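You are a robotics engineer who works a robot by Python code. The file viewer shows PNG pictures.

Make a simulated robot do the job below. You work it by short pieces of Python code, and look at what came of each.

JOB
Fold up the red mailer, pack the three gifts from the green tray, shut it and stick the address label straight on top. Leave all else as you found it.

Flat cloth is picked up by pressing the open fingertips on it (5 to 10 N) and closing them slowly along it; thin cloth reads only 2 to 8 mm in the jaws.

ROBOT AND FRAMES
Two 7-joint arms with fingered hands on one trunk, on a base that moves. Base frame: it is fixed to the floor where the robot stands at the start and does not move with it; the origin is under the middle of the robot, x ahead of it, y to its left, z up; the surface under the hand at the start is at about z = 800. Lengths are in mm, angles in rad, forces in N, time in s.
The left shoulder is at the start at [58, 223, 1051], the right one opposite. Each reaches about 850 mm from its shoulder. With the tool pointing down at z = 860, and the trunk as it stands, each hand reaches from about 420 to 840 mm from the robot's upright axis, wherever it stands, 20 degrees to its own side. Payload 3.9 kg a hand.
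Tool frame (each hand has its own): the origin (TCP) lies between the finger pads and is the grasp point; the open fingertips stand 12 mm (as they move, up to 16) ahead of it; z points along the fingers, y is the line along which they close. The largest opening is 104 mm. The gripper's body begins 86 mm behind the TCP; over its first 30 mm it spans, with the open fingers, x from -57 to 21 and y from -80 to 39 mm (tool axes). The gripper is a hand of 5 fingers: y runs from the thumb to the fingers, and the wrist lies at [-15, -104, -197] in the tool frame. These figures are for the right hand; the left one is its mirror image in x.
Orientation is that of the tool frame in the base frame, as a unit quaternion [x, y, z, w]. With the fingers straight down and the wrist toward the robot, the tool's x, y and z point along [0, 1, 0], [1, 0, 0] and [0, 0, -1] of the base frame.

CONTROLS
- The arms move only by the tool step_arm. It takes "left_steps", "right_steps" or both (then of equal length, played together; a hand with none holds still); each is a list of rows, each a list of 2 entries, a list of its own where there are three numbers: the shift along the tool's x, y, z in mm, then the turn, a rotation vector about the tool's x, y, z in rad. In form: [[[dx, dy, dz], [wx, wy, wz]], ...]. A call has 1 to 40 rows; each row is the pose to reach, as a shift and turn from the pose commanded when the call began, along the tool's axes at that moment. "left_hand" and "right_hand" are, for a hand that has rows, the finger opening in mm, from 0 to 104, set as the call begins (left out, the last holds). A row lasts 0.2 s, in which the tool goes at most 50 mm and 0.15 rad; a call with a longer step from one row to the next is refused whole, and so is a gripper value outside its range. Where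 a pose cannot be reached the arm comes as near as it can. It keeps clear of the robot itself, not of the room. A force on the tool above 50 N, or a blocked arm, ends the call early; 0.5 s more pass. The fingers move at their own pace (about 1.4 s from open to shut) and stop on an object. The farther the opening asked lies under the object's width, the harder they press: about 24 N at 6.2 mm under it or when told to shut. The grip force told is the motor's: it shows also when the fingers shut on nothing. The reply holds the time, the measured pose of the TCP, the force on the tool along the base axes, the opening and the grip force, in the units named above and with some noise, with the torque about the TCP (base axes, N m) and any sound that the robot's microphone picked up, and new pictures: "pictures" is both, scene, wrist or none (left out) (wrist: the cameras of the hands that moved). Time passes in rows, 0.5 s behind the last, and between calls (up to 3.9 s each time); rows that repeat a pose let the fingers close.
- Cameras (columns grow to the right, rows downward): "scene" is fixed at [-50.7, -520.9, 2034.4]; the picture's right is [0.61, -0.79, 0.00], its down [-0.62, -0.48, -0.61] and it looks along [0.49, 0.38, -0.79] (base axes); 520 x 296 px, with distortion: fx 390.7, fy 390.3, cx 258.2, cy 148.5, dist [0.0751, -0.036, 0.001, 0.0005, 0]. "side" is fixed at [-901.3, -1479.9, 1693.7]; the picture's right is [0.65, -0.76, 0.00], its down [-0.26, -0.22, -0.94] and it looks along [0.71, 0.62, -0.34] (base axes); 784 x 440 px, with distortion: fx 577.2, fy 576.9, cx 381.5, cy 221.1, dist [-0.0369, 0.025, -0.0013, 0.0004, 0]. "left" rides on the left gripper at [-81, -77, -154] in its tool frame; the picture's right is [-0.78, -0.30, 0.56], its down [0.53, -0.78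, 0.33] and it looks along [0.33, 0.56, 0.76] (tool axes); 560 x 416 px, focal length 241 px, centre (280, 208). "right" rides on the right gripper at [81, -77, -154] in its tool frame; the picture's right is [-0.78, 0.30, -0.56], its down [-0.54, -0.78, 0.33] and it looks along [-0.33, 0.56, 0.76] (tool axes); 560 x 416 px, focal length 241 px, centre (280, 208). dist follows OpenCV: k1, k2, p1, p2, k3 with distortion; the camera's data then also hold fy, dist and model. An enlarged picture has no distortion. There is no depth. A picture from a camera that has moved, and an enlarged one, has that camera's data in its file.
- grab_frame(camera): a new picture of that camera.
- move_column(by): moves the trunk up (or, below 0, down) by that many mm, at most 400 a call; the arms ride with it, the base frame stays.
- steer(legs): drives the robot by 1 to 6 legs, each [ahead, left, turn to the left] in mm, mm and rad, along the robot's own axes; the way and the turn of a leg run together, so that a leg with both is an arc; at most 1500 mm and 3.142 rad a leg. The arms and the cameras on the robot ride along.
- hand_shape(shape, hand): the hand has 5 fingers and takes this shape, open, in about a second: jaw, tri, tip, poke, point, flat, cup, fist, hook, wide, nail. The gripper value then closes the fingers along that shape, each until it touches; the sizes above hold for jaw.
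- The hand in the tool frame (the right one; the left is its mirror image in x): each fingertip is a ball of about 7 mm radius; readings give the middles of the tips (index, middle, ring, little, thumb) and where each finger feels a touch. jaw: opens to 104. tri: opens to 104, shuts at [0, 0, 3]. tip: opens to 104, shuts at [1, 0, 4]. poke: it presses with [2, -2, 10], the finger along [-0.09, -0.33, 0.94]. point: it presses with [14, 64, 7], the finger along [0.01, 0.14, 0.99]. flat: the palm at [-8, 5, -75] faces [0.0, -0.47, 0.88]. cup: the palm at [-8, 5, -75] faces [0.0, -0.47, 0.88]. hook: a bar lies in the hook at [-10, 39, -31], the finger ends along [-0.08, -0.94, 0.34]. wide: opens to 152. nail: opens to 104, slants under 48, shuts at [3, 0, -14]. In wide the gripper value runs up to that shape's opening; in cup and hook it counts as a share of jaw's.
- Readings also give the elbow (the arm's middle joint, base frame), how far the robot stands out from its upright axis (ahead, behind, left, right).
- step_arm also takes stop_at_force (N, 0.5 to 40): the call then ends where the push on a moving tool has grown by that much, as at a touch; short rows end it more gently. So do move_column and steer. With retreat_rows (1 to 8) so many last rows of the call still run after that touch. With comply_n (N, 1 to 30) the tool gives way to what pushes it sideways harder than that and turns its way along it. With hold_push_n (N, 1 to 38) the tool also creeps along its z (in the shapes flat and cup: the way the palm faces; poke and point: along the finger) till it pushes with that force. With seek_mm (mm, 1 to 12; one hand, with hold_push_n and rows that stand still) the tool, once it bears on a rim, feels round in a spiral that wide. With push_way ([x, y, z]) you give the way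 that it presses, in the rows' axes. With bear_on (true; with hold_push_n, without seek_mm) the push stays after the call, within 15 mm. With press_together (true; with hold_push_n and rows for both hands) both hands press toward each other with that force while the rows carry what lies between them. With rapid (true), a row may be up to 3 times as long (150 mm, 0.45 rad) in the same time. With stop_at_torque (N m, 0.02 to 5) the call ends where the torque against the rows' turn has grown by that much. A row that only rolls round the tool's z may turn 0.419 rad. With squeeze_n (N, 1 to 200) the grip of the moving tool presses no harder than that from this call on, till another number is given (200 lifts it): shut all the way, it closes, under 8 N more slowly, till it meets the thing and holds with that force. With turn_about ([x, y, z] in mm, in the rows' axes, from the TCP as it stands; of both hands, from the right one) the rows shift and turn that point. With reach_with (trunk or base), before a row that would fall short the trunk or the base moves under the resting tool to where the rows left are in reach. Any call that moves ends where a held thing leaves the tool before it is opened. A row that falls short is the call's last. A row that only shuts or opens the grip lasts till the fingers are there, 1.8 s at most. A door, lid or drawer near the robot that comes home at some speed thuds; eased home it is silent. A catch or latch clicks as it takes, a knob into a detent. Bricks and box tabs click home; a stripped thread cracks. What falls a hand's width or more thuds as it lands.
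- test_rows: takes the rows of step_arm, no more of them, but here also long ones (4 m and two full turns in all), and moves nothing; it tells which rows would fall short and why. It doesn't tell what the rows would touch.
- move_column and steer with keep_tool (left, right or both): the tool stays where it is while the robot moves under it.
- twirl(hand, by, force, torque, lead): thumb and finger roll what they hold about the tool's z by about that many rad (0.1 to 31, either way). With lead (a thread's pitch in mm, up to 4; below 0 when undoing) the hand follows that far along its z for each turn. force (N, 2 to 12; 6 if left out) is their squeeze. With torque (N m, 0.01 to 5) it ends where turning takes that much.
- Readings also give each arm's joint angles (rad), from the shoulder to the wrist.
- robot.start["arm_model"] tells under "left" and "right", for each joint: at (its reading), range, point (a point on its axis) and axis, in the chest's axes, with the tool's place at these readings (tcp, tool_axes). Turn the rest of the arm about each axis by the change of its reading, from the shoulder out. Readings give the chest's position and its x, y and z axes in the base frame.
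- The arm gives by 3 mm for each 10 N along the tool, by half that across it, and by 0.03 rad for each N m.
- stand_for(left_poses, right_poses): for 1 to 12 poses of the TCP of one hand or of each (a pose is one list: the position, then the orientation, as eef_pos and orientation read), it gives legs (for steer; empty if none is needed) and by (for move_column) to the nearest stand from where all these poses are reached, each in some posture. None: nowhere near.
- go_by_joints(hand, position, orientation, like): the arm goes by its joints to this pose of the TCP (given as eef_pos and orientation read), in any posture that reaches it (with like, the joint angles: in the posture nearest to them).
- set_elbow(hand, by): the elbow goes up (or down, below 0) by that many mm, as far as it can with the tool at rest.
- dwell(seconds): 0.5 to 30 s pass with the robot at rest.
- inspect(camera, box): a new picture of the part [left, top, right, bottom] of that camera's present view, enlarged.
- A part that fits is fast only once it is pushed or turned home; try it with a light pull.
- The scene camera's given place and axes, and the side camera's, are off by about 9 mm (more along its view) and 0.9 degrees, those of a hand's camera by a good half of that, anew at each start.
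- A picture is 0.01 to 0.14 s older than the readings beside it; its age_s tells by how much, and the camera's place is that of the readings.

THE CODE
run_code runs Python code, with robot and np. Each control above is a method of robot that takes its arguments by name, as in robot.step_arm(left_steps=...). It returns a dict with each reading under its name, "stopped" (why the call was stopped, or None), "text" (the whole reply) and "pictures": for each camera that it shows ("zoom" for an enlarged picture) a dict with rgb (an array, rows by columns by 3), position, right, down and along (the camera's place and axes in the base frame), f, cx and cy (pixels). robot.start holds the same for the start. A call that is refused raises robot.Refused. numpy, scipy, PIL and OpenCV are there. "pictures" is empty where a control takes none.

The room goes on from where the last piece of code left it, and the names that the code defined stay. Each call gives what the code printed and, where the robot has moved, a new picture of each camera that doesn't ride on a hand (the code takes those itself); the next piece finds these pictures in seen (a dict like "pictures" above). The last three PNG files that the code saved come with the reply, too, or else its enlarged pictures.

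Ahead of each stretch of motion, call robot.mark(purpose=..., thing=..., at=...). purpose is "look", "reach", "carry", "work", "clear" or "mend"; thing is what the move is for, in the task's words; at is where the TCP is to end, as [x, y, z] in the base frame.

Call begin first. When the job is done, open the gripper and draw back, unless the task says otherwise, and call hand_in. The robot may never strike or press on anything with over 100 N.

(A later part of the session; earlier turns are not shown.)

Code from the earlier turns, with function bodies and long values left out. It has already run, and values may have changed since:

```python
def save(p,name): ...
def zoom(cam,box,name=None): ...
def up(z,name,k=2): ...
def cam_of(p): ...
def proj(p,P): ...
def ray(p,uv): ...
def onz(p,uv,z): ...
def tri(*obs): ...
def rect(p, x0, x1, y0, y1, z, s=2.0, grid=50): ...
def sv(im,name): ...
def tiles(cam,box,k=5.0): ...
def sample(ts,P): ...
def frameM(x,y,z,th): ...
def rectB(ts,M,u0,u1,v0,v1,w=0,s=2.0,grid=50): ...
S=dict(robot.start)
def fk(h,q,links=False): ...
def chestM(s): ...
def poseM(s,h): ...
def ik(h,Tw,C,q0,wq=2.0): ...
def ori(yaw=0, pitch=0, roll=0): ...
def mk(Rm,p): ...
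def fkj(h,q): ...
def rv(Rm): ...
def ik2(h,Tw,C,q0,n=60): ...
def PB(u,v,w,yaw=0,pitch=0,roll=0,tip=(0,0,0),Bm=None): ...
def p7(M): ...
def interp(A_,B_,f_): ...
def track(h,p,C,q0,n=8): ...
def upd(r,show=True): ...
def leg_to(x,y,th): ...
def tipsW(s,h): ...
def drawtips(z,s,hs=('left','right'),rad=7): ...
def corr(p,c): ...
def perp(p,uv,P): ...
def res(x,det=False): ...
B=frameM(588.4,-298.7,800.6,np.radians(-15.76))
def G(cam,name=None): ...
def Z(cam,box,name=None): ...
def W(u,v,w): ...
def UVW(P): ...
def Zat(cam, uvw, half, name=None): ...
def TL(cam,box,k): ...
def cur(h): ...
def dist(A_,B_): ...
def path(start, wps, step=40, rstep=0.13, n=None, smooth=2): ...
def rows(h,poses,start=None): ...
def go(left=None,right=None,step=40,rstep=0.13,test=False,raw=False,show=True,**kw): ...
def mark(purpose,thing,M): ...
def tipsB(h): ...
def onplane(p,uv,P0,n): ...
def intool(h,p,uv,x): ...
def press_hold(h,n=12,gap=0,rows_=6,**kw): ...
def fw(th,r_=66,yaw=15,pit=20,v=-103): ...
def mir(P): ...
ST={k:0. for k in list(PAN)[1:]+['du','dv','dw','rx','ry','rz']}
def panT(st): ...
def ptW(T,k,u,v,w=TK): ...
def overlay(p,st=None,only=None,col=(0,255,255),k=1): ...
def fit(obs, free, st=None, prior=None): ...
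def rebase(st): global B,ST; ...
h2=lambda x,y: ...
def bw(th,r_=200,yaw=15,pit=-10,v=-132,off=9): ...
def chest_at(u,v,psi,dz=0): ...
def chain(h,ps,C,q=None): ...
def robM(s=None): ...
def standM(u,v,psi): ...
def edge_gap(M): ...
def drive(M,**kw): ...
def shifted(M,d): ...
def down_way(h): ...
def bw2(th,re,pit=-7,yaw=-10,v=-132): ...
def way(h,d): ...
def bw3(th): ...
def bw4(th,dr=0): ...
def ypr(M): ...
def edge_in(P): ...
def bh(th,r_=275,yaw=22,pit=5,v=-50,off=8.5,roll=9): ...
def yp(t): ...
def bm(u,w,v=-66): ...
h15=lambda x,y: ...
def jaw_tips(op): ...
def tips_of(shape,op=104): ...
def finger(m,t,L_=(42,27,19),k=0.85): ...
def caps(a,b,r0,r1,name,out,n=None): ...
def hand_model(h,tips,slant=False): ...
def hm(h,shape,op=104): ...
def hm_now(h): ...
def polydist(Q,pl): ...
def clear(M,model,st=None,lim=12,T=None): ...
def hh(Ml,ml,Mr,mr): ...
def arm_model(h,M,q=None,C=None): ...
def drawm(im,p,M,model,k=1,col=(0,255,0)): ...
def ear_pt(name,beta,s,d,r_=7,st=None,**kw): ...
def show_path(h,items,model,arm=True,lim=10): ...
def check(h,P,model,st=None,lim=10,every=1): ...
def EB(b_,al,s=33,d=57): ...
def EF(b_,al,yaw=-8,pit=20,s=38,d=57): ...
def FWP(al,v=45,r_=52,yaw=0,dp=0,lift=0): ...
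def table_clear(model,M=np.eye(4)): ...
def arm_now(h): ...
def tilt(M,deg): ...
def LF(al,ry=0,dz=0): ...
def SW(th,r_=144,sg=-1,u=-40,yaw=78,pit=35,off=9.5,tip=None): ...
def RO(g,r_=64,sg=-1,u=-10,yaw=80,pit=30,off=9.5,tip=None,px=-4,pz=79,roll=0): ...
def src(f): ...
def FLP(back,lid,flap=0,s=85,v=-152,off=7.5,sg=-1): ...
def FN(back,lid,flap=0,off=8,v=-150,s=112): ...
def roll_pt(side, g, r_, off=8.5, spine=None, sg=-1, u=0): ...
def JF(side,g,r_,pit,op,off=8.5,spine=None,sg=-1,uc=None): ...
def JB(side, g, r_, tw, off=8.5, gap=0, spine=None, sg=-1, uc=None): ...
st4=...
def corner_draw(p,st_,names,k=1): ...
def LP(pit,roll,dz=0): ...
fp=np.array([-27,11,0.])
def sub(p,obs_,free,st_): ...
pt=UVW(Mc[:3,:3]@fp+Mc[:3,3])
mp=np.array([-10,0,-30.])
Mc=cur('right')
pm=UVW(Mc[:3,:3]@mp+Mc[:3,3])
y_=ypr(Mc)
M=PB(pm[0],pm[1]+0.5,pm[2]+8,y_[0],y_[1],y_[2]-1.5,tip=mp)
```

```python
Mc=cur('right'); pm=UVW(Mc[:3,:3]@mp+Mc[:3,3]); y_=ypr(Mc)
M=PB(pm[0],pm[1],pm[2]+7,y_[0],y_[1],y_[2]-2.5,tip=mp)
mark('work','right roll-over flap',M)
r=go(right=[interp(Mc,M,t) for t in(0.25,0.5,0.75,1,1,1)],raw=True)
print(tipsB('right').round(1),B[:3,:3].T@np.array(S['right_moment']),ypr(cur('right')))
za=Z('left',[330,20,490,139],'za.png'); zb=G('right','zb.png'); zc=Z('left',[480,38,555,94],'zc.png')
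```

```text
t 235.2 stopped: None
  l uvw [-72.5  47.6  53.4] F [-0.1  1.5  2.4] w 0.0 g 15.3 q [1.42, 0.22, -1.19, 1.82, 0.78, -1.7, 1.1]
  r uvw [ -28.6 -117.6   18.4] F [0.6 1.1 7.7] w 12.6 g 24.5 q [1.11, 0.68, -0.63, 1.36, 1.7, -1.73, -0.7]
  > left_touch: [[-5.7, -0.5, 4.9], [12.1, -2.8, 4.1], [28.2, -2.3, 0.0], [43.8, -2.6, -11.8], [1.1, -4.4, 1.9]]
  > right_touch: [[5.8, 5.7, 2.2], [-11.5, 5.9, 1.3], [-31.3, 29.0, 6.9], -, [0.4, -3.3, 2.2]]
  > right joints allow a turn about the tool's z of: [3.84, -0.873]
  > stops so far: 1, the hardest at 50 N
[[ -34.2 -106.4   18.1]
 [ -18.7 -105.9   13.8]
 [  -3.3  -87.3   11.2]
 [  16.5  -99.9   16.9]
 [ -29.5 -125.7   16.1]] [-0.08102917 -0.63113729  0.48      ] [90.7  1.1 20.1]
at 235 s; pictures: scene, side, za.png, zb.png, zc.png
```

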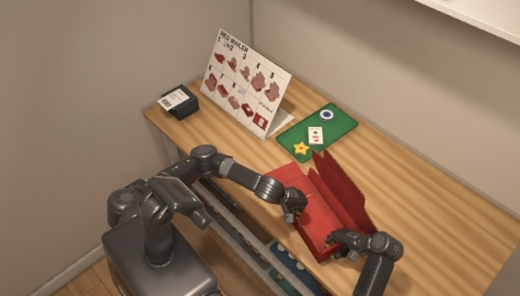

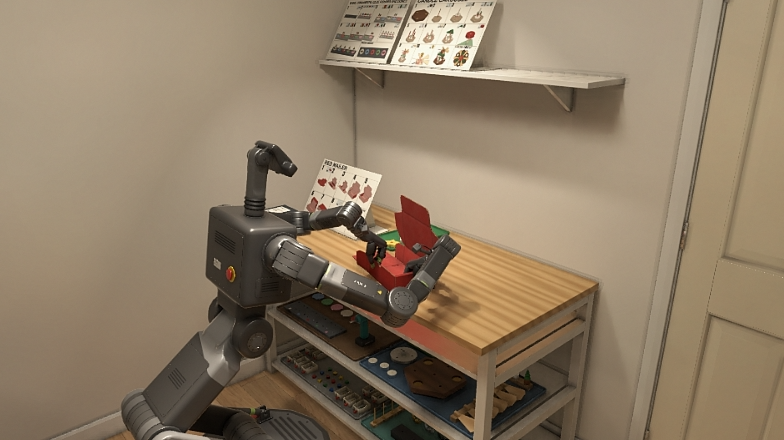

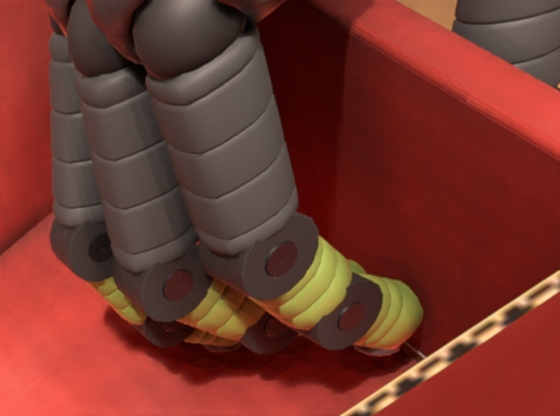

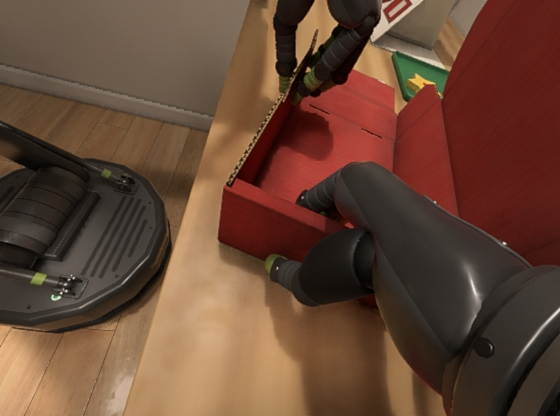

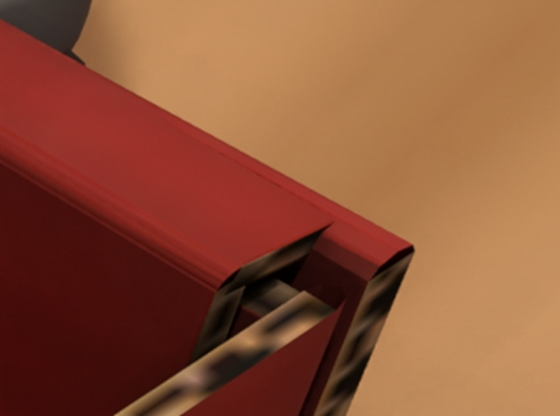

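```python
print(r['text']); print([k for k in r]); za=Z('left',[425,100,475,137],'za.png')
```

```text
t: 235.2
left_eef_pos: [533.1, -204.4, 854.0]
left_orientation: [0.842, 0.539, -0.022, -0.028]
left_force: [0.5, 1.4, 2.4]
left_mean force: [-0.25, 1.43, 3.55]
left_moment: [0.0, 0.01, -0.2]
left_gripper_width: 0.0
left_grip_force: 15.3
left_shape: jaw
left_fingertips: [[-5.7, 3.1, 3.1], [12.5, 3.1, 2.1], [28.7, 3.1, -0.3], [43.0, 1.6, -11.5], [0.9, -8.3, 3.5]]
left_touch: [[-5.7, -0.5, 4.9], [12.1, -2.8, 4.1], [28.2, -2.3, 0.0], [43.8, -2.6, -11.8], [1.1, -4.4, 1.9]]
left_joint angles: [1.421, 0.223, -1.189, 1.819, 0.78, -1.7, 1.103]
left_elbow: [466.6, 135.9, 955.5]
right_eef_pos: [509.3, -373.7, 819.0]
right_orientation: [0.191, 0.966, 0.043, -0.169]
right_force: [1.0, 0.8, 7.7]
right_mean force: [0.74, 0.09, 7.94]
right_moment: [-0.32, -0.55, 0.48]
right_gripper_width: 12.6
right_grip_force: 24.5
right_shape: jaw
right_fingertips: [[5.0, 11.2, 2.4], [-11.1, 11.6, 1.1], [-26.6, 30.0, -1.5], [-43.1, 17.4, -13.8], [0.1, -8.1, 2.3]]
right_touch: [[5.8, 5.7, 2.2], [-11.5, 5.9, 1.3], [-31.3, 29.0, 6.9], -, [0.4, -3.3, 2.2]]
right_joint angles: [1.114, 0.677, -0.628, 1.363, 1.705, -1.728, -0.705]
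right_elbow: [257.2, -538.2, 906.8]
right joints allow a turn about the tool's z of: [3.84, -0.873]
trunk travel left (down, up): [-174.0, 218.0]
robot x, y, heading: [59.0, -74.4, -0.182]
stands out: [614.0, 424.0, 341.0, 497.0]
chest position: [74.5, -76.2, 1054.6]
chest axes: [[0.9693, -0.1776, -0.1698], [0.1803, 0.9836, 0.0005], [0.1669, -0.0311, 0.9855]]
stops so far: 1, the hardest at 50 N
['stopped', 'text', 't', 'left_eef_pos', 'left_orientation', 'left_force', 'left_mean force', 'left_moment', 'left_gripper_width', 'left_grip_force', 'left_shape', 'left_fingertips', 'left_touch', 'left_joint angles', 'left_elbow', 'right_eef_pos', 'right_orientation', 'right_force', 'right_mean force', 'right_moment', 'right_gripper_width', 'right_grip_force', 'right_shape', 'right_fingertips', 'right_touch', 'right_joint angles', 'right_elbow', "right joints allow a turn about the tool's z of", 'trunk travel left (down, up)', 'robot x, y, heading', 'stands out', 'chest position', 'chest axes', 'stops so far', 'pictures']
at 235 s; pictures: za.png
```

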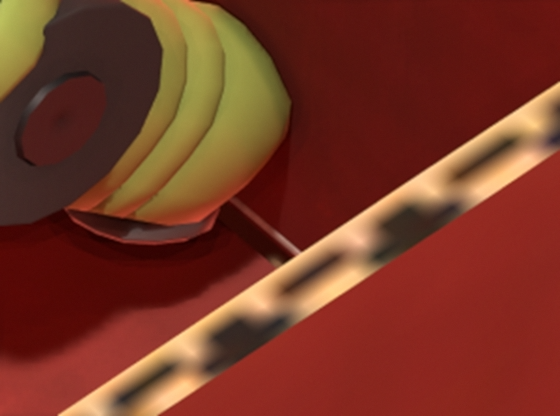

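```python
Mc=cur('right'); pm=UVW(Mc[:3,:3]@mp+Mc[:3,3]); y_=ypr(Mc)
M=PB(pm[0],pm[1],pm[2]-12,y_[0],y_[1],y_[2]+3,tip=mp)
mark('work','right roll-over flap',M)
r=go(right=[interp(Mc,M,t) for t in(0.33,0.67,1,1,1)],raw=True,stop_at_force=28)
print(tipsB('right').round(1),B[:3,:3].T@np.array(S['right_moment']),ypr(cur('right')))
za=Z('left',[425,100,475,137],'za.png'); zc=Z('left',[480,38,555,94],'zc.png')
```

```text
t 236.4 stopped: None
  l uvw [-71.3  49.2  52.5] F [3.3 0.7 3.6] w 0.0 g 15.1 q [1.42, 0.22, -1.19, 1.81, 0.78, -1.69, 1.1]
  r uvw [ -28.4 -117.    17.9] F [-1.9 -0.6 29.2] w 12.3 g 24.2 q [1.12, 0.66, -0.63, 1.33, 1.71, -1.74, -0.72]
  > left_touch: [[-5.5, -1.0, 4.5], [12.0, -0.6, 4.1], [28.2, -2.6, 1.1], [43.1, -2.9, -12.4], [0.7, -4.6, 1.2]]
  > right_touch: [[5.0, 5.4, 2.4], [-11.5, 5.6, 0.9], [-30.1, 25.9, 6.2], -, [0.1, -3.8, 2.0]]
  > right joints allow a turn about the tool's z of: [3.665, -0.873]
  > stops so far: 1, the hardest at 50 N
[[ -33.5 -107.3   18.2]
 [ -18.8 -105.9   13.6]
 [  -2.2  -88.5   10.4]
 [  16.6  -99.1   16.1]
 [ -29.2 -126.6   15.4]] [-0.11467884 -1.70899057  0.68      ] [91.2  1.7 20.6]
at 236 s; pictures: scene, side, za.png, zc.png
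```

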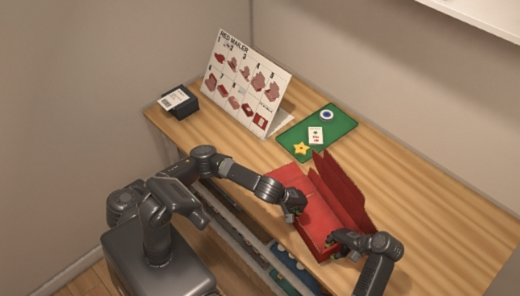

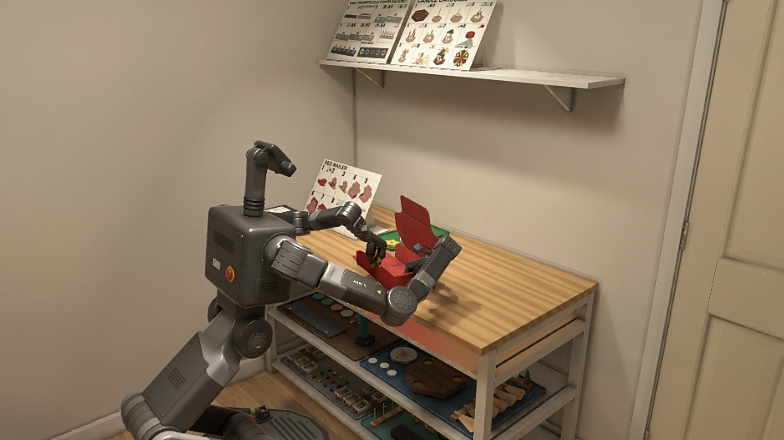

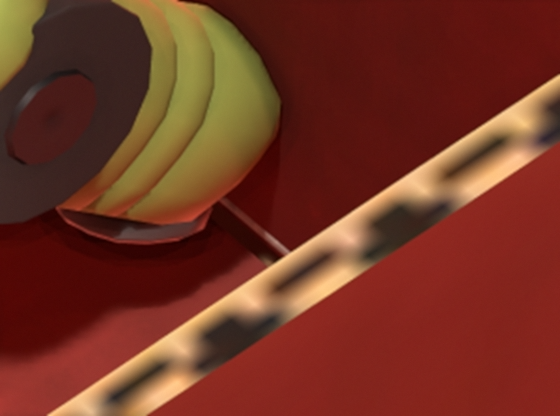

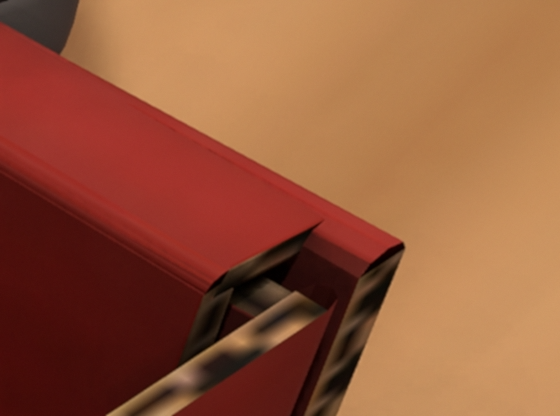

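```python
Mc=cur('right')
M1=shifted(Mc,(0,0,16)); M=PB(-24,-116,58,90,0,-2)
mark('work','right roll-over flap',PB(-24,-116,44,90,0,0))
r=go(right=[shifted(Mc,(0,0,5))]+path(shifted(Mc,(0,0,5)),[M1,M],step=12,rstep=0.1),raw=True,right_hand=44)
print(tipsB('right').round(1),ypr(cur('right')))
za=Z('left',[360,40,500,144],'za.png'); zc=Z('left',[480,38,555,94],'zc.png'); zb=G('right','zb.png')
```

```text
t 238.9 stopped: None
  l uvw [-70.9  47.3  51.8] F [0.9 0.4 4.4] w 0.0 g 15.0 q [1.42, 0.22, -1.19, 1.82, 0.78, -1.7, 1.1]
  r uvw [ -23.7 -117.    42.3] F [ 0.7  0.4 -0.2] w 44.4 g 0.1 q [1.07, 0.77, -0.58, 1.67, 1.56, -1.58, -0.66]
  > left_touch: [[-6.4, -1.5, 4.8], [11.6, -1.6, 3.9], [27.9, -1.5, 1.2], [43.9, -4.0, -11.2], [0.5, -3.1, 1.2]]
  > right joints allow a turn about the tool's z of: [3.665, -2.443]
  > stops so far: 1, the hardest at 50 N
[[ -29.6  -87.8   37.9]
 [ -12.8  -88.2   37.6]
 [   4.8  -87.6   41.1]
 [  20.1  -85.6   53.2]
 [ -24.  -147.8   39.5]] [88.7 -0.5  1.9]
at 239 s; pictures: scene, side, za.png, zc.png, zb.png
```

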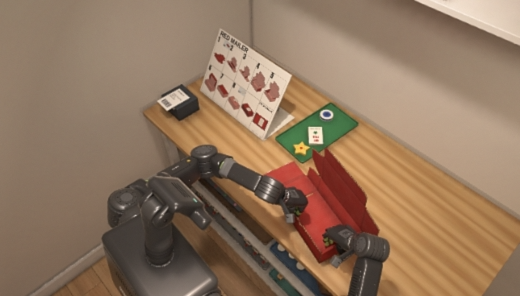

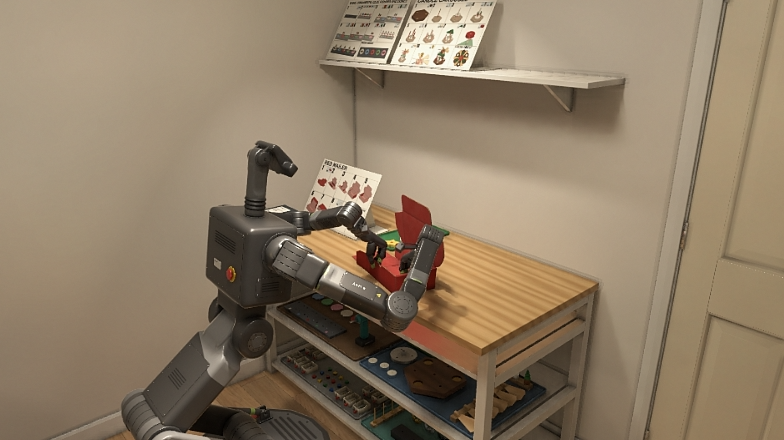

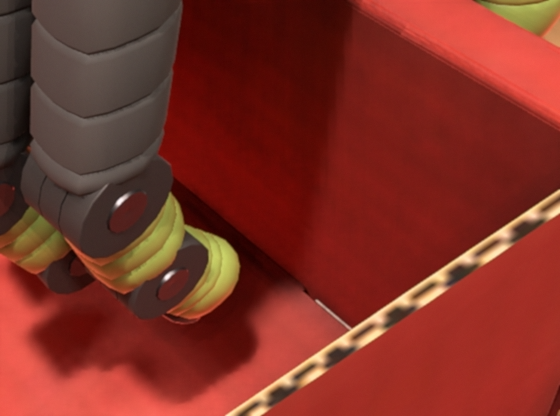

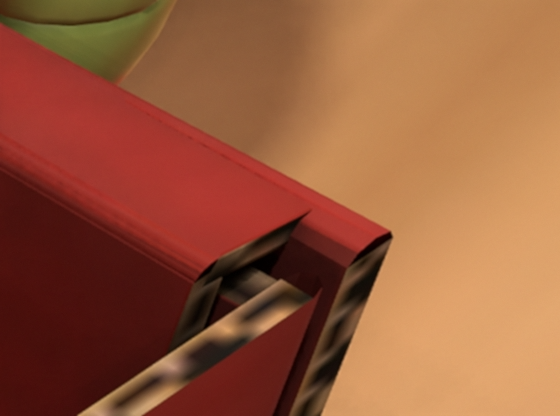

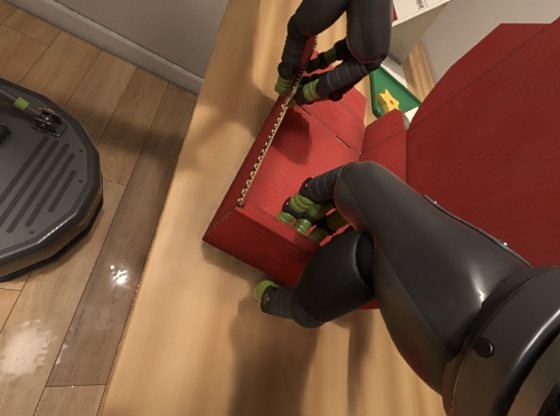

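```python
za=Z('left',[415,95,465,132],'za.png')
s6=dict(st4,spineR=86,rollR=93,sideR=89,back=84)
sv(overlay(za,s6,only=['base','rollR'],k=1.5),'o_l.png')
z6=Zat('scene',(20,-110,20),40,'z_scene2.png')
```

```text
at 239 s; pictures: za.png, o_l.png, z_scene2.png
```

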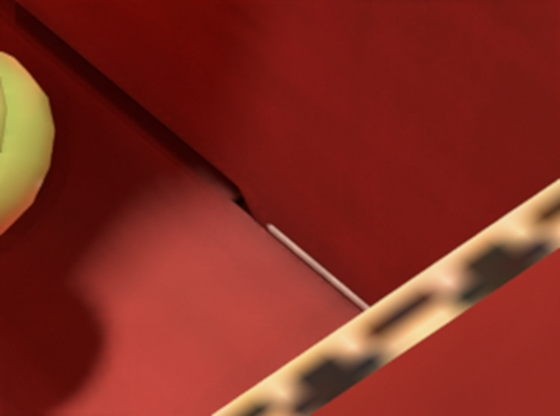

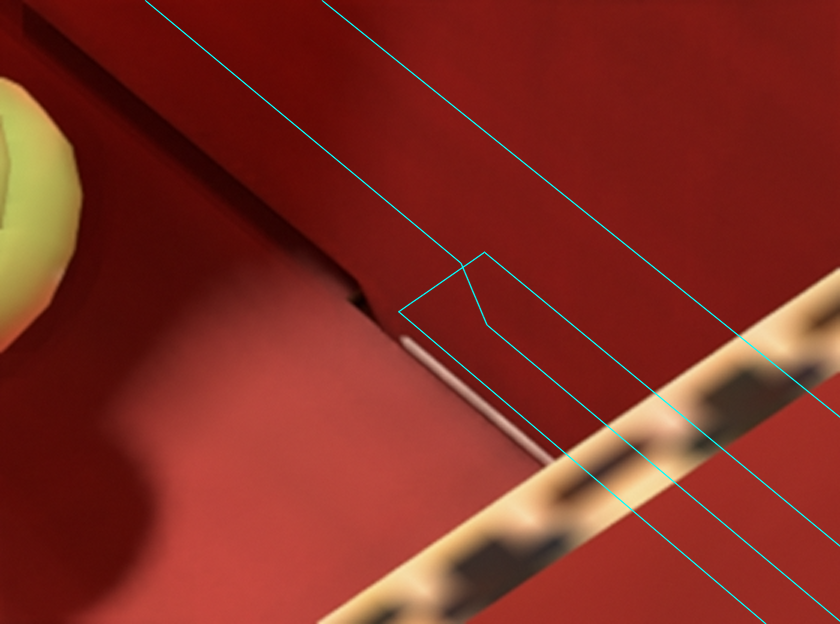

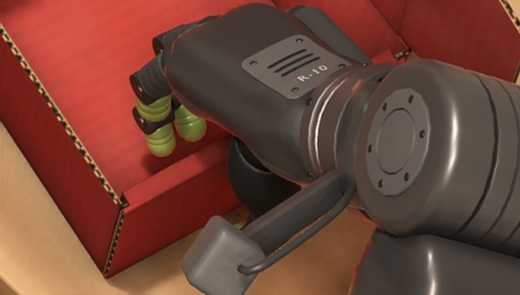

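```python
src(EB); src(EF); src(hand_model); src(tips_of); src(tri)
zs=Z('scene',[130,20,370,157],'zs.png'); zd=Z('side',[270,150,460,257],'zd.png'); zr=Z('right',[330,0,470,160],'zr.png')
```

```text
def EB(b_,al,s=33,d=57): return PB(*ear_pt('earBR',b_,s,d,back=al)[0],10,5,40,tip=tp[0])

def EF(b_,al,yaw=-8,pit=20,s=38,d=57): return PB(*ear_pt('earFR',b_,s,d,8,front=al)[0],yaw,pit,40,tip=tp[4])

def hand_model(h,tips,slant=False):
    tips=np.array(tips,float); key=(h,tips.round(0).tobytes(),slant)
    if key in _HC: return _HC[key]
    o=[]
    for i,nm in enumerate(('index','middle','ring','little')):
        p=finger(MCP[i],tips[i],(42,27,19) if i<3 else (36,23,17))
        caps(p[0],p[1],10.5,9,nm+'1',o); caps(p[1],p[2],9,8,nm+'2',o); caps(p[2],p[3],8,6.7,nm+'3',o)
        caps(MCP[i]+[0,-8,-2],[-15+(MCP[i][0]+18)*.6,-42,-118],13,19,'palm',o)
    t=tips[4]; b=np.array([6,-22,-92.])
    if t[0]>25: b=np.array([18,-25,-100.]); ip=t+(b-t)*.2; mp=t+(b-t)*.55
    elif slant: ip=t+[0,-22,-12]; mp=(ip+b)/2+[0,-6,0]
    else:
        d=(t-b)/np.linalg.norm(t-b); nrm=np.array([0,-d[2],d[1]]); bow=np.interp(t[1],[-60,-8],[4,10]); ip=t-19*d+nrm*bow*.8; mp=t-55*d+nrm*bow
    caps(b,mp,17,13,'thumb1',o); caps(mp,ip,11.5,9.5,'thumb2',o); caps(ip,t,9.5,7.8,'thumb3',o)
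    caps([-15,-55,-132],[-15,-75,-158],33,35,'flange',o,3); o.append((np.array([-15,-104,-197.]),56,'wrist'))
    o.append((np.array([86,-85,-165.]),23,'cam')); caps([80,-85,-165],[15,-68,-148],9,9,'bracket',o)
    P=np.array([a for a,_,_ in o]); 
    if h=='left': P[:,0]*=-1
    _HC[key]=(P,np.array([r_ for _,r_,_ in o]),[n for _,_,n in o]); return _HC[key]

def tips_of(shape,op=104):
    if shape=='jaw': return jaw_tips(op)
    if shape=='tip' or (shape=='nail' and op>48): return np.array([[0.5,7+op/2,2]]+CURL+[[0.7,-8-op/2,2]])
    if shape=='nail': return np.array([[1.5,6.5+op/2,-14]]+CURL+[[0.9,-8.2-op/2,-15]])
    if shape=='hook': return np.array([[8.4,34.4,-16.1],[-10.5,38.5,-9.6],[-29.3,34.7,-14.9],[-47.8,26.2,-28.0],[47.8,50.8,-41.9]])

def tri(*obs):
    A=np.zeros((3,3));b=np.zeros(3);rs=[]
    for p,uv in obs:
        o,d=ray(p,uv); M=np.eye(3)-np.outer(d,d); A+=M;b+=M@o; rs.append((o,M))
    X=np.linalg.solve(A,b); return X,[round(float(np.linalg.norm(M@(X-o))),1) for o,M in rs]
at 239 s; pictures: zs.png, zd.png, zr.png
```

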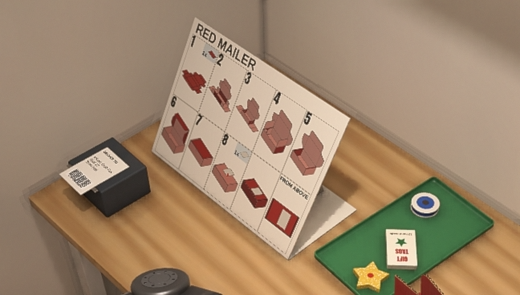

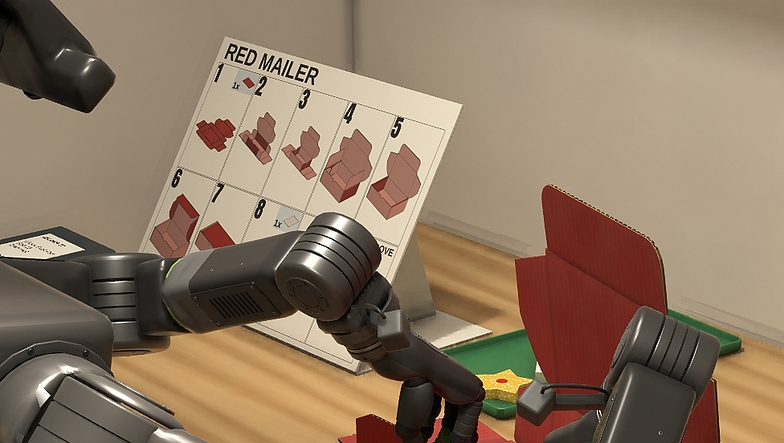

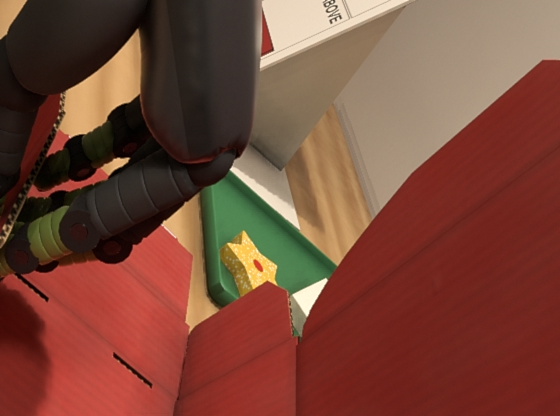

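```python
def show(n,X,e=None): print(n,np.round(X,0),'uvw',UVW(X).round(0),e)
X,e=tri((zs,(350,116)),(zd,(463,104))); show('card top right',X,e); CTR=X
X,e=tri((zs,(196,17)),(zd,(226,37))); show('card top left',X,e); CTL=X
X,e=tri((zs,(289,260)),(zd,(358,374))); show('card foot right',X,e); CFR=X
show('card foot right z',onz(zs,(289,260),801)); show('card foot left',onz(zs,(152,151),801)); CFL=onz(zs,(152,151),801)
show('stand corner',onz(zs,(357,209),802))
show('tray near left',onz(zs,(312,254),812)); show('tray far left',onz(zs,(420,174),812)); show('tray far right',onz(zs,(496,223),812))
X,e=tri((zs,(372,275)),(zd,(502,381)),(zr,(259,266))); show('star top',X,e)
print(UVW(np.array(S['chest position'])))
```

```text
card top right [ 917.   92. 1064.] uvw [166. 470. 264.] [0.2, 0.2]
card top left [ 969.  502. 1064.] uvw [ 55. 868. 264.] [0.5, 0.5]
card foot right [765. 107. 803.] uvw [ 20. 425.   2.] [0.1, 0.1]
card foot right z [767. 108. 801.] uvw [ 21. 426.   0.] None
card foot left [824. 525. 801.] uvw [-88. 833.   0.] None
stand corner [956.  83. 802.] uvw [205. 476.   1.] None
tray near left [798.  77. 812.] uvw [ 62. 410.  11.] None
tray far left [1109.   33.  812.] uvw [366. 490.  11.] None
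tray far right [1086. -158.  812.] uvw [419. 305.  11.] None
star top [820. -43. 818.] uvw [129. 308.  18.] [2.4, 1.3, 2.0]
[-544.28844542  -13.47440519  254.3       ]
at 239 s; pictures: none, as the robot has not moved
```

```python
pl=G('left','a_left.png'); pr=G('right'); z2=Zat('side',(20,-20,100),200,'z_side.png'); z4=Zat('scene',(20,0,70),200,'z_scene.png')
```

```text
at 239 s; pictures: a_left.png, z_side.png, z_scene.png
```

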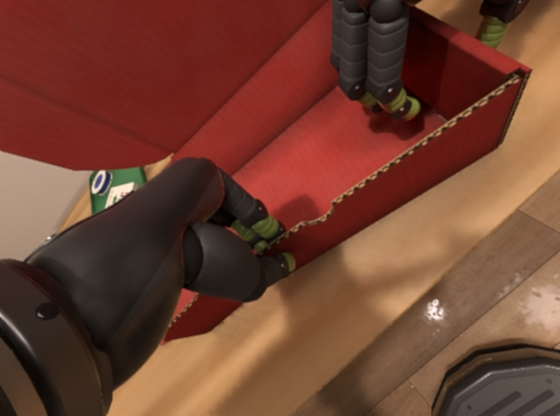

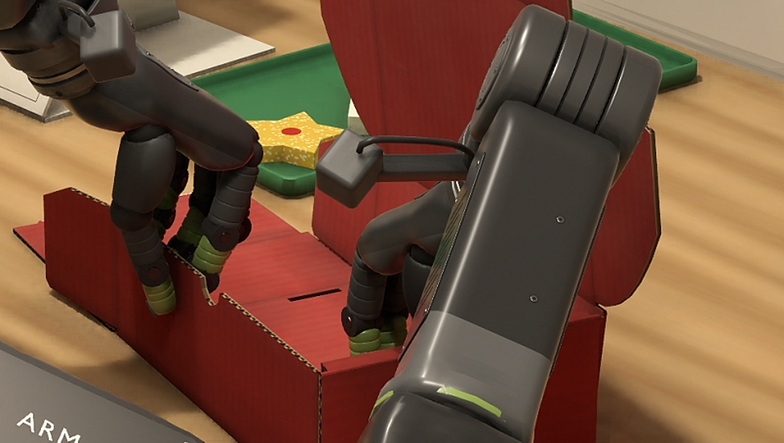

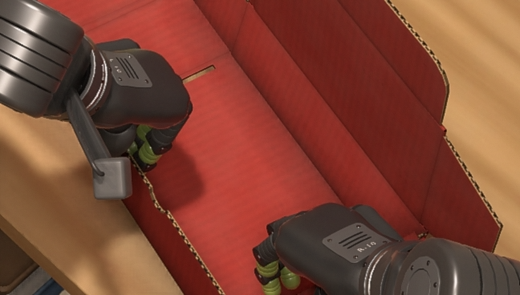

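```python
obs=[(z2,(319,373),'sideR',(-77.8,-196.4,0)),(z2,(607,309),'back',(151.5,-117.5,0)),(z2,(654,131),'flapR',(271.6,-175.5,0)),(z2,(661,234),'flapR',(217.4,-175.5,0)),(z2,(315,295),'base',(40.5,114.3,3)),(z2,(45,193),'earFL',(-133.7,189.9,0)),(z2,(13,230),'rollL',(-70.8,275.3,3)),
(z4,(213,67),'base',(56,114.3,3)),(z4,(229,51),'base',(74.8,117.5,3)),(z4,(503,226),'flapR',(271.6,-175.5,0)),(z4,(445,136),'flapR',(294,-110,1.5)),(z4,(425,234),'back',(151.5,-117.5,3)),
(pl,(532,70),'sideR',(-77.8,-196.4,0)),(pl,(503,145),'sideR',(-77.8,-120.5,0)),(pl,(174,154),'lid',(151.5,110,3))]
st5=fit(obs,['du','dv','rz','back','lid','earFL','sideR'],dict(s6,front=89))
rebase(st5); ST.update(spineR=86,rollR=93,earFR=90,earBR=90); Gl=np.linalg.inv(panT(ST)['front'])@cur('left')
t44=tips_of('jaw',44); m44=hm('right','jaw',44)
def FS(back,lid,flap=0,off=9,v=-155,s=103,pit=38): return PB(*FLP(back,lid,flap,s=s,v=v,off=off),90,pit,-4,tip=t44[0])
a0=FS(ST['back'],ST['lid'],0,24); print(UVW(a0[:3,3]),UVW(cur('right')[:3,3]))
w=[PB(-22,-119,92,90,5),PB(0,-165,132,90,22),PB(55,-222,150,90,36),shifted(a0,(0,-40,0)),a0]
P=path(cur('right'),w)
e=FS(90.5,ST['lid']+9,3); se=dict(ST,back=90.5,lid=ST['lid']+9,flapR=3)
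show_path('right',[(i,M,ST) for i,M in enumerate(P)]+[('e',e,se)],m44,lim=14); print(UVW(e[:3,3]))
```

```text
{'du': 1.9, 'dv': 1.2, 'rz': -0.3, 'back': 84.3, 'lid': 11.3, 'earFL': -6.3, 'sideR': 91.2} res [ 0.1  0.1 -0.6  1.6 -0.2  0.3 -0.9  0.  -0.9 -0.4  0.   0.2 -0.6 -1.5
 -0.2 -0.7  0.3  2.8  0.1  0.1  0.4 -0.5  0.1 -1.1 -0.7 -1.  -1.1  0.
  1.9 -1. ]
B [ 583.7 -276.1  800.6] -23.17
[ 106.25734572 -180.05448559  166.72769809] [ -25.01028895 -118.3867164    42.3       ]
0 ik 0 q4 1.7 q6 -1.6 {}
1 ik 0 q4 1.6 q6 -1.6 {}
2 ik 0 q4 1.6 q6 -1.6 {}
3 ik 0 q4 1.5 q6 -1.6 {}
4 ik 0 q4 1.3 q6 -1.6 {'flapR': (-7, 'little2')}
5 ik 0 q4 1.1 q6 -1.7 {'flapR': (4, 'ring2')}
6 ik 0 q4 0.8 q6 -1.7 {'flapR': (9, 'index2')}
7 ik 0 q4 0.7 q6 -1.7 {}
8 ik 0 q4 0.8 q6 -1.7 {}
e ik 0 q4 1.2 q6 -1.6 {'flapR': (2, 'index3')}
[  53.73944908 -180.5423422   161.30178458]
at 239 s; pictures: none, as the robot has not moved
```

```python
def FS(back,lid,flap=0,off=9,v=-155,s=103,pit=40): return PB(*FLP(back,lid,flap,s=s,v=v,off=off),72,pit,0,tip=t44[0])
a0=FS(ST['back'],ST['lid'],0,20)
w=[PB(-24,-119,90,90,5),PB(-12,-190,128,82,25),PB(25,-238,152,74,38),shifted(a0,(-12,-48,0)),a0]
P=path(cur('right'),w)
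e=FS(90.5,ST['lid']+8,3,off=8); se=dict(ST,back=90.5,lid=ST['lid']+8,flapR=3)
show_path('right',[(i,M,ST) for i,M in enumerate(P)]+[('e',e,se)],m44,lim=14); print(UVW(a0[:3,3]),UVW(e[:3,3]))
ok=all(min([v[0] for v in clear(M,m44,ST).values()]+[99])>=4 for M in P); print(ok)
if ok:
    mark('work','back wall of the red mailer',e)
    go(right=P+path(a0,[e],step=14)+[e],raw=True)
    pl=G('left','a_left.png'); pr=G('right','a_right.png'); z2=Zat('side',(20,-20,100),200,'z_side.png')
```

```text
0 ik 0 q4 1.7 q6 -1.6 {}
1 ik 0 q4 1.7 q6 -1.6 {}
2 ik 0 q4 1.7 q6 -1.5 {}
3 ik 0 q4 1.7 q6 -1.5 {}
4 ik 0 q4 1.6 q6 -1.4 {}
5 ik 0 q4 1.5 q6 -1.4 {}
6 ik 0 q4 1.5 q6 -1.4 {}
7 ik 0 q4 1.3 q6 -1.4 {}
8 ik 0 q4 1.3 q6 -1.3 {'flapR': (9, 'index3')}
9 ik 0 q4 1.3 q6 -1.3 {'flapR': (14, 'index2')}
e ik 0 q4 1.5 q6 -1.2 {'flapR': (1, 'index3')}
[  93.37283651 -180.16876808  165.02040091] [  45.63189168 -180.60428872  160.1334067 ]
True
t 242.2 stopped: None
  l uvw [-73.6  45.6  51.6] F [-1.2 -0.5  5. ] w 0.0 g 15.1 q [1.42, 0.22, -1.19, 1.82, 0.78, -1.7, 1.1]
  r uvw [  44.6 -180.6  161.2] F [ 0.6 -1.1  1.2] w 44.5 g 0.0 q [0.83, 0.88, -0.11, 1.55, 1.94, -1.21, -0.84]
  > left_touch: [[-5.8, -0.5, 5.3], [11.6, -1.7, 4.4], [28.1, -2.0, 0.5], [43.9, -3.6, -11.1], [0.8, -3.9, 1.9]]
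  > right_touch: [[10.9, 26.3, 4.8], -, -, -, -]
  > right joints allow a turn about the tool's z of: [3.491, -2.269]
  > stops so far: 1, the hardest at 50 N
at 242 s; pictures: scene, side, a_left.png, a_right.png, z_side.png
```

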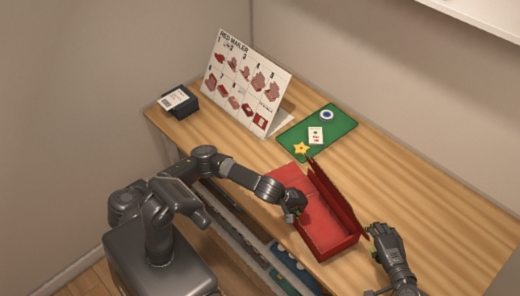

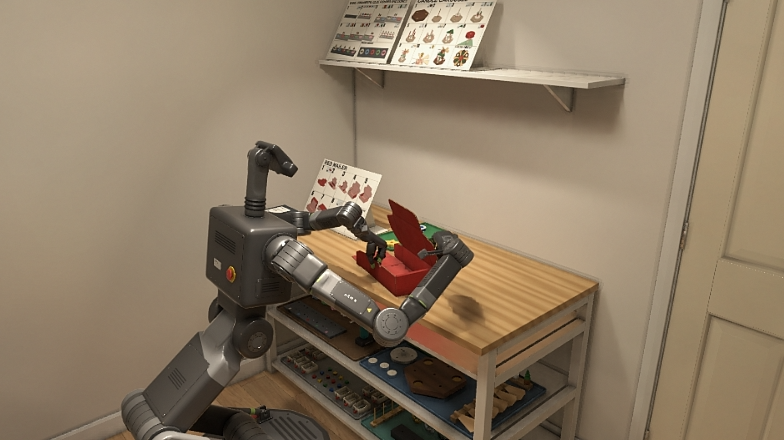

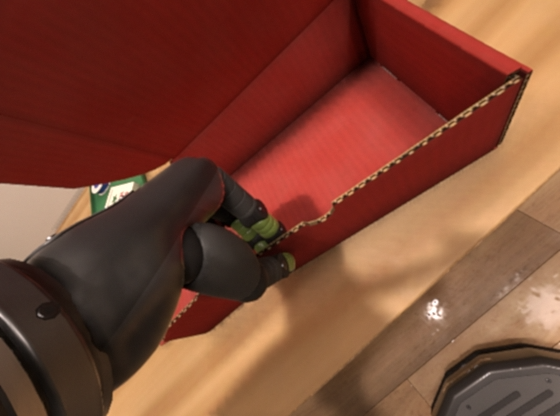

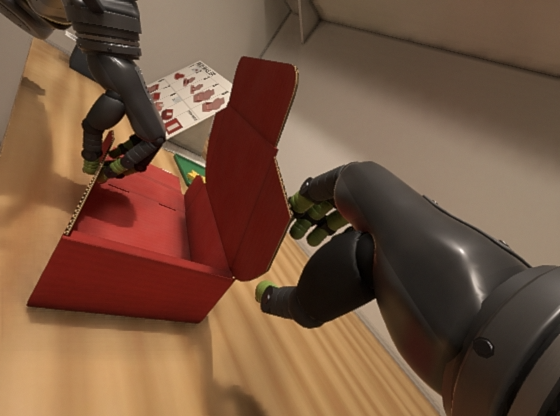

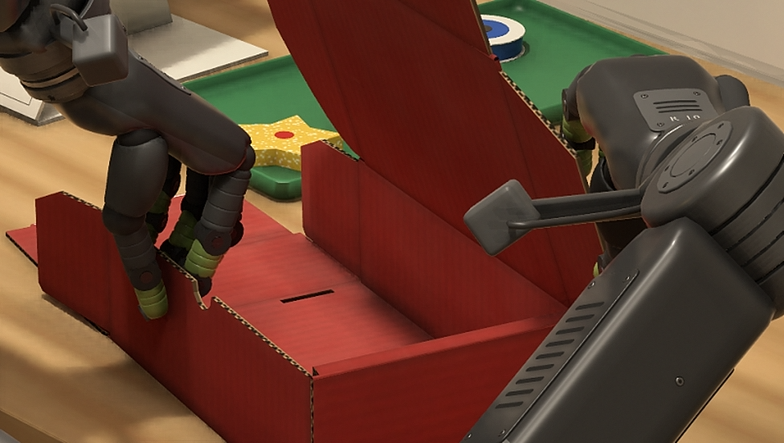

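```python
za=Z('left',[365,50,460,121],'za.png'); zb=Z('right',[170,240,270,330],'zb.png')
obs=[(z2,(312,376),'sideR',(-77.8,-196.4,0)),(z2,(361,162),'back',(151.5,117.5,3)),(z2,(307,296),'base',(40.5,114.3,3)),(z2,(303,146),'earBL',(133.7,189.9,3)),(z2,(304,233),'earBL',(80,188,3)),(z2,(500,71),'flapR',(294,-110,3)),
(pr,(27,305),'sideR',(-77.8,-120.5,0)),(pr,(199,323),'sideR',(77.8,-120.5,0)),(pr,(235,278),'back',(151.5,-117.5,0)),(pr,(277,147),'lid',(301.7,-110,1.5)),
(pl,(532,70),'sideR',(-77.8,-196.4,0)),(pl,(503,145),'sideR',(-77.8,-120.5,0))]
st5=fit(obs,['du','dv','rz','back','lid','earBL'],dict(ST,back=90,lid=19))
zc=Z('left',[480,38,555,94],'zc.png')
```

```text
{'du': -0.2, 'dv': -0.4, 'rz': -0.2, 'back': 90.2, 'lid': 18.5, 'earBL': -1.6} res [-0.4  0.5 -0.5 -0.1 -0.1  1.2  0.2  0.8  0.3  1.8 -0.5  2.7 -0.4 -1.7
  0.2 -0.1 -0.9 -1.7  0.9  3.2 -0.3 -1.  -0.7  0.1]
at 242 s; pictures: za.png, zb.png, zc.png
```

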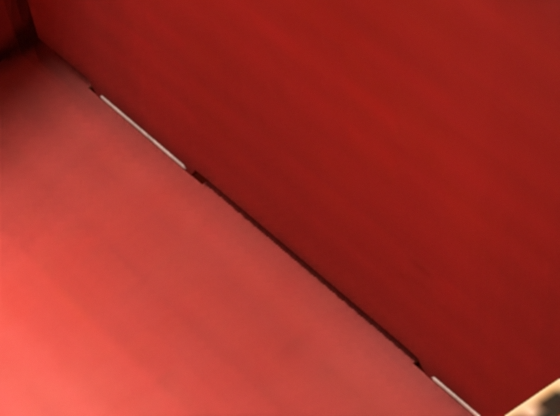

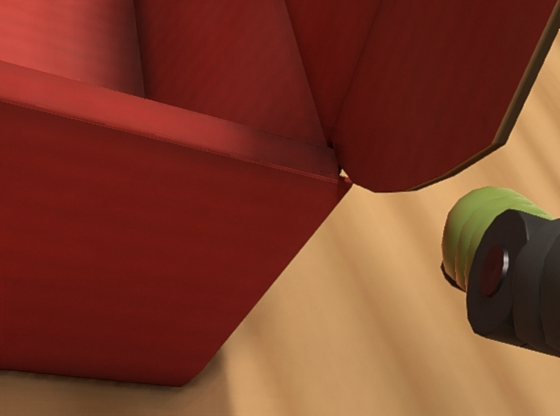

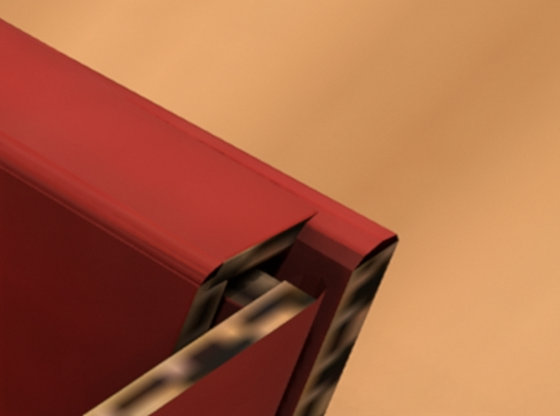

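```python
rebase(st5); ST.update(lid=13,flapR=1); Gl=np.linalg.inv(panT(ST)['front'])@cur('left')
Mc=cur('right')
D=PB(-46,-117.5,25,90,8,21)
w=[shifted(Mc,(10,-18,0)),shifted(Mc,(0,-46,-6)),PB(-25,-200,135,80,28,4),PB(-44,-130,112,88,12,8),PB(-46,-118,85,90,8,12),PB(-46,-117.5,50,90,8,18),D]
P=path(Mc,w[:1],step=12)+path(w[0],w[1:])
show_path('right',[(i,M,ST) for i,M in enumerate(P)],m44,lim=14)
print(clear(shifted(D,(0,0,-3)),hm('right','jaw',9),ST))
```

```text
B [ 583.3 -276.4  800.6] -23.33
0 ik 0 q4 1.5 q6 -1.2 {'flapR': (-7, 'index3')}
1 ik 0 q4 1.5 q6 -1.3 {'flapR': (-3, 'index3')}
2 ik 0 q4 1.5 q6 -1.3 {'flapR': (7, 'index2')}
3 ik 0 q4 1.5 q6 -1.3 {'flapR': (7, 'middle2')}
4 ik 0 q4 1.6 q6 -1.4 {'flapR': (13, 'little2')}
5 ik 0 q4 1.7 q6 -1.4 {}
6 ik 0 q4 1.7 q6 -1.5 {}
7 ik 0 q4 1.7 q6 -1.6 {}
8 ik 0 q4 1.6 q6 -1.6 {}
9 ik 0 q4 1.5 q6 -1.6 {'flapR': (14, 'flange')}
10 ik 0 q4 1.5 q6 -1.6 {'base': (9, 'ring3'), 'earFR': (13, 'palm'), 'earBR': (2, 'palm'), 'sideR': (-4, 'palm'), 'spineR': (-6, 'palm'), 'rollR': (-5, 'palm'), 'flapR': (14, 'flange'), 'table': (11, 'thumb3')}
{'base': (4, 'ring3'), 'earFR': (3, 'thumb3'), 'earBR': (-1, 'palm'), 'sideR': (-7, 'palm'), 'spineR': (-9, 'palm'), 'rollR': (-7, 'palm'), 'table': (7, 'ring3')}
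at 242 s; pictures: none, as the robot has not moved
```

```python
print(clear(PB(-29.7,-118.3,17.9,91.2,1.7,20.6),m44,ST).get('spineR'))
P=path(Mc,w[:1],step=12)+path(w[0],w[1:],step=34)
mark('reach','right side wall of the red mailer',D)
go(right=P,raw=True)
M=PB(-46,-117.5,9,90,8,24)
mark('work','right roll-over flap',PB(-46,-117.5,21,90,8,21))
r=go(right=path(cur('right'),[M],n=4)+[M]*2,raw=True,stop_at_force=30)
print(tipsB('right').round(1),B[:3,:3].T@np.array(S['right_moment']),ypr(cur('right')))
za=Z('left',[365,50,460,121],'za.png'); zc=Z('left',[480,38,555,94],'zc.png')
```

```text
(-9, 'palm')
t 245.1 stopped: None
  l uvw [-73.3  45.8  51.6] F [ 0.4 -0.5  4.2] w 0.0 g 15.0 q [1.42, 0.22, -1.19, 1.82, 0.78, -1.7, 1.1]
  r uvw [ -45.3 -118.4   24.8] F [ 0.  -0.3  3.2] w 44.5 g 0.0 q [1.02, 0.74, -0.56, 1.47, 1.79, -1.63, -0.67]
  > left_touch: [[-5.7, -1.1, 4.8], [12.2, -2.6, 4.1], [28.2, -1.5, 1.1], [44.0, -4.3, -11.8], [1.3, -4.2, 2.3]]
  > right joints allow a turn about the tool's z of: [4.014, -1.745]
  > stops so far: 1, the hardest at 50 N
t 246.9 stopped: None
  l uvw [-74.4  46.2  51.9] F [ 1.5 -0.4  3.3] w 0.0 g 15.0 q [1.42, 0.22, -1.19, 1.81, 0.78, -1.69, 1.1]
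  r uvw [ -42.3 -114.5   19.9] F [-1.4  0.2 24. ] w 44.9 g 0.1 q [1.01, 0.73, -0.56, 1.44, 1.79, -1.62, -0.7]
  > left_touch: [[-5.8, -1.2, 5.1], [11.8, -0.7, 3.9], [27.8, -2.1, 0.7], [43.6, -4.6, -12.0], [0.4, -3.8, 1.7]]
  > right_touch: [-, -, -, [-49.0, 13.5, -77.4], -]
  > right joints allow a turn about the tool's z of: [4.014, -1.047]
  > heard: click, click
  > stops so far: 1, the hardest at 50 N
[[ -48.4  -85.1   22.4]
 [ -32.6  -85.    16.8]
 [ -14.7  -84.6   14.8]
 [   3.   -86.3   22.5]
 [ -44.4 -144.3   12.3]] [ 0.01490727 -1.8776522   0.06      ] [90.4  9.1 20.1]
at 247 s; pictures: scene, side, za.png, zc.png
```

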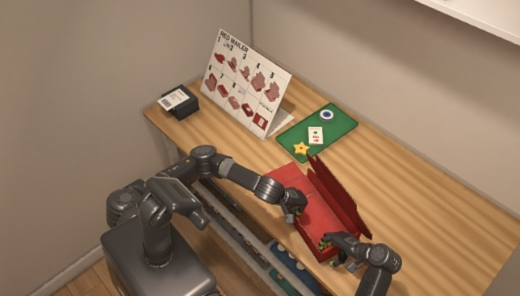

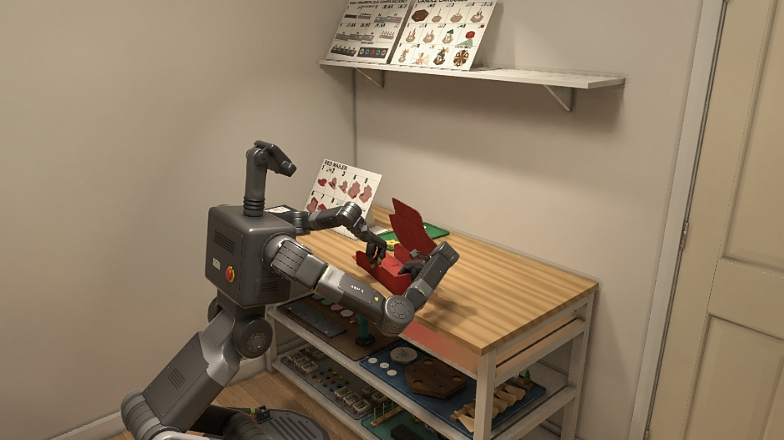

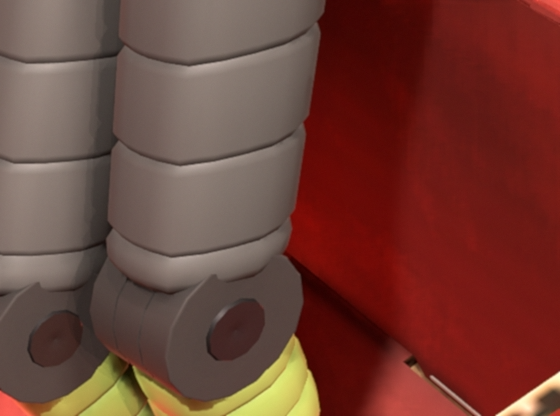

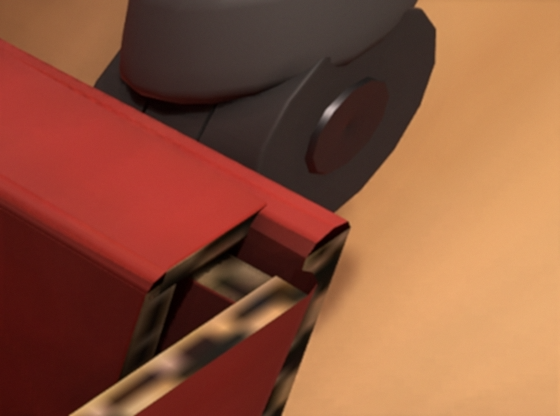

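```python
Mc=cur('right'); pp=np.array([-49,13.5,-77.4]); pm=UVW(Mc[:3,:3]@pp+Mc[:3,3]); y_=ypr(Mc); print(pm)
M=PB(pm[0],pm[1],pm[2]+6,y_[0],y_[1]-2.5,y_[2]-1.5,tip=pp)
mark('work','right side wall of the red mailer',Mc)
r=go(right=[interp(Mc,M,t) for t in(0.5,1,1)],raw=True,right_hand=0,squeeze_n=16)
mark('reach','left ears of the red mailer',PB(0,170,50))
upd(robot.hand_shape(shape='wide',hand='left'))
print(S['left_fingertips'],tipsB('right').round(1))
pl=G('left','a_left.png'); pr=G('right','a_right.png'); z2=Zat('side',(0,60,60),200,'z_side.png')
```

```text
[  30.69250371 -112.88613969   76.82640691]
t 248.0 stopped: None
  l uvw [-74.4  46.5  51.8] F [-0.6 -0.1  2.6] w 0.0 g 15.5 q [1.42, 0.22, -1.19, 1.82, 0.78, -1.7, 1.1]
  r uvw [ -41.2 -118.9   21.2] F [-1.9  1.2 15.9] w 22.2 g 0.0 q [1.03, 0.73, -0.58, 1.44, 1.77, -1.65, -0.69]
  > left_touch: [[-6.2, -0.8, 5.3], [9.8, -0.4, 4.4], [28.4, -1.9, 1.4], [43.8, -3.3, -12.4], [-0.3, -4.2, 2.3]]
  > right_touch: [-, -, -, [-49.3, 15.1, -76.0], -]
  > right joints allow a turn about the tool's z of: [4.014, -1.047]
  > stops so far: 1, the hardest at 50 N
t 249.2 stopped: None
  l uvw [-73.7  45.8  50.7] F [ 0.2 -0.2  0.9] w 143.9 g 0.0 q [1.42, 0.22, -1.19, 1.82, 0.78, -1.7, 1.1]
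  r uvw [ -41.  -118.5   21.2] F [-2.7  1.2 15.4] w 7.6 g 3.0 q [1.03, 0.73, -0.58, 1.44, 1.77, -1.65, -0.69]
  > right_touch: [[7.1, 4.4, 3.4], [-11.8, 4.8, 3.2], [-27.6, 5.9, 0.1], [-48.8, 13.9, -75.8], [-0.3, -3.4, 4.2]]
  > stops so far: 1, the hardest at 50 N
[[-5.3, 79.0, -10.5], [11.2, 79.1, -8.8], [28.6, 79.9, -13.4], [47.5, 71.0, -30.4], [0.9, -80.4, -12.7]] [[ -47.7 -107.2   19.6]
 [ -31.9 -106.9   15.3]
 [ -15.  -106.5   11.4]
 [   4.3  -89.7   20.4]
 [ -42.6 -128.6   17.3]]
at 249 s; pictures: scene, side, a_left.png, a_right.png, z_side.png
```

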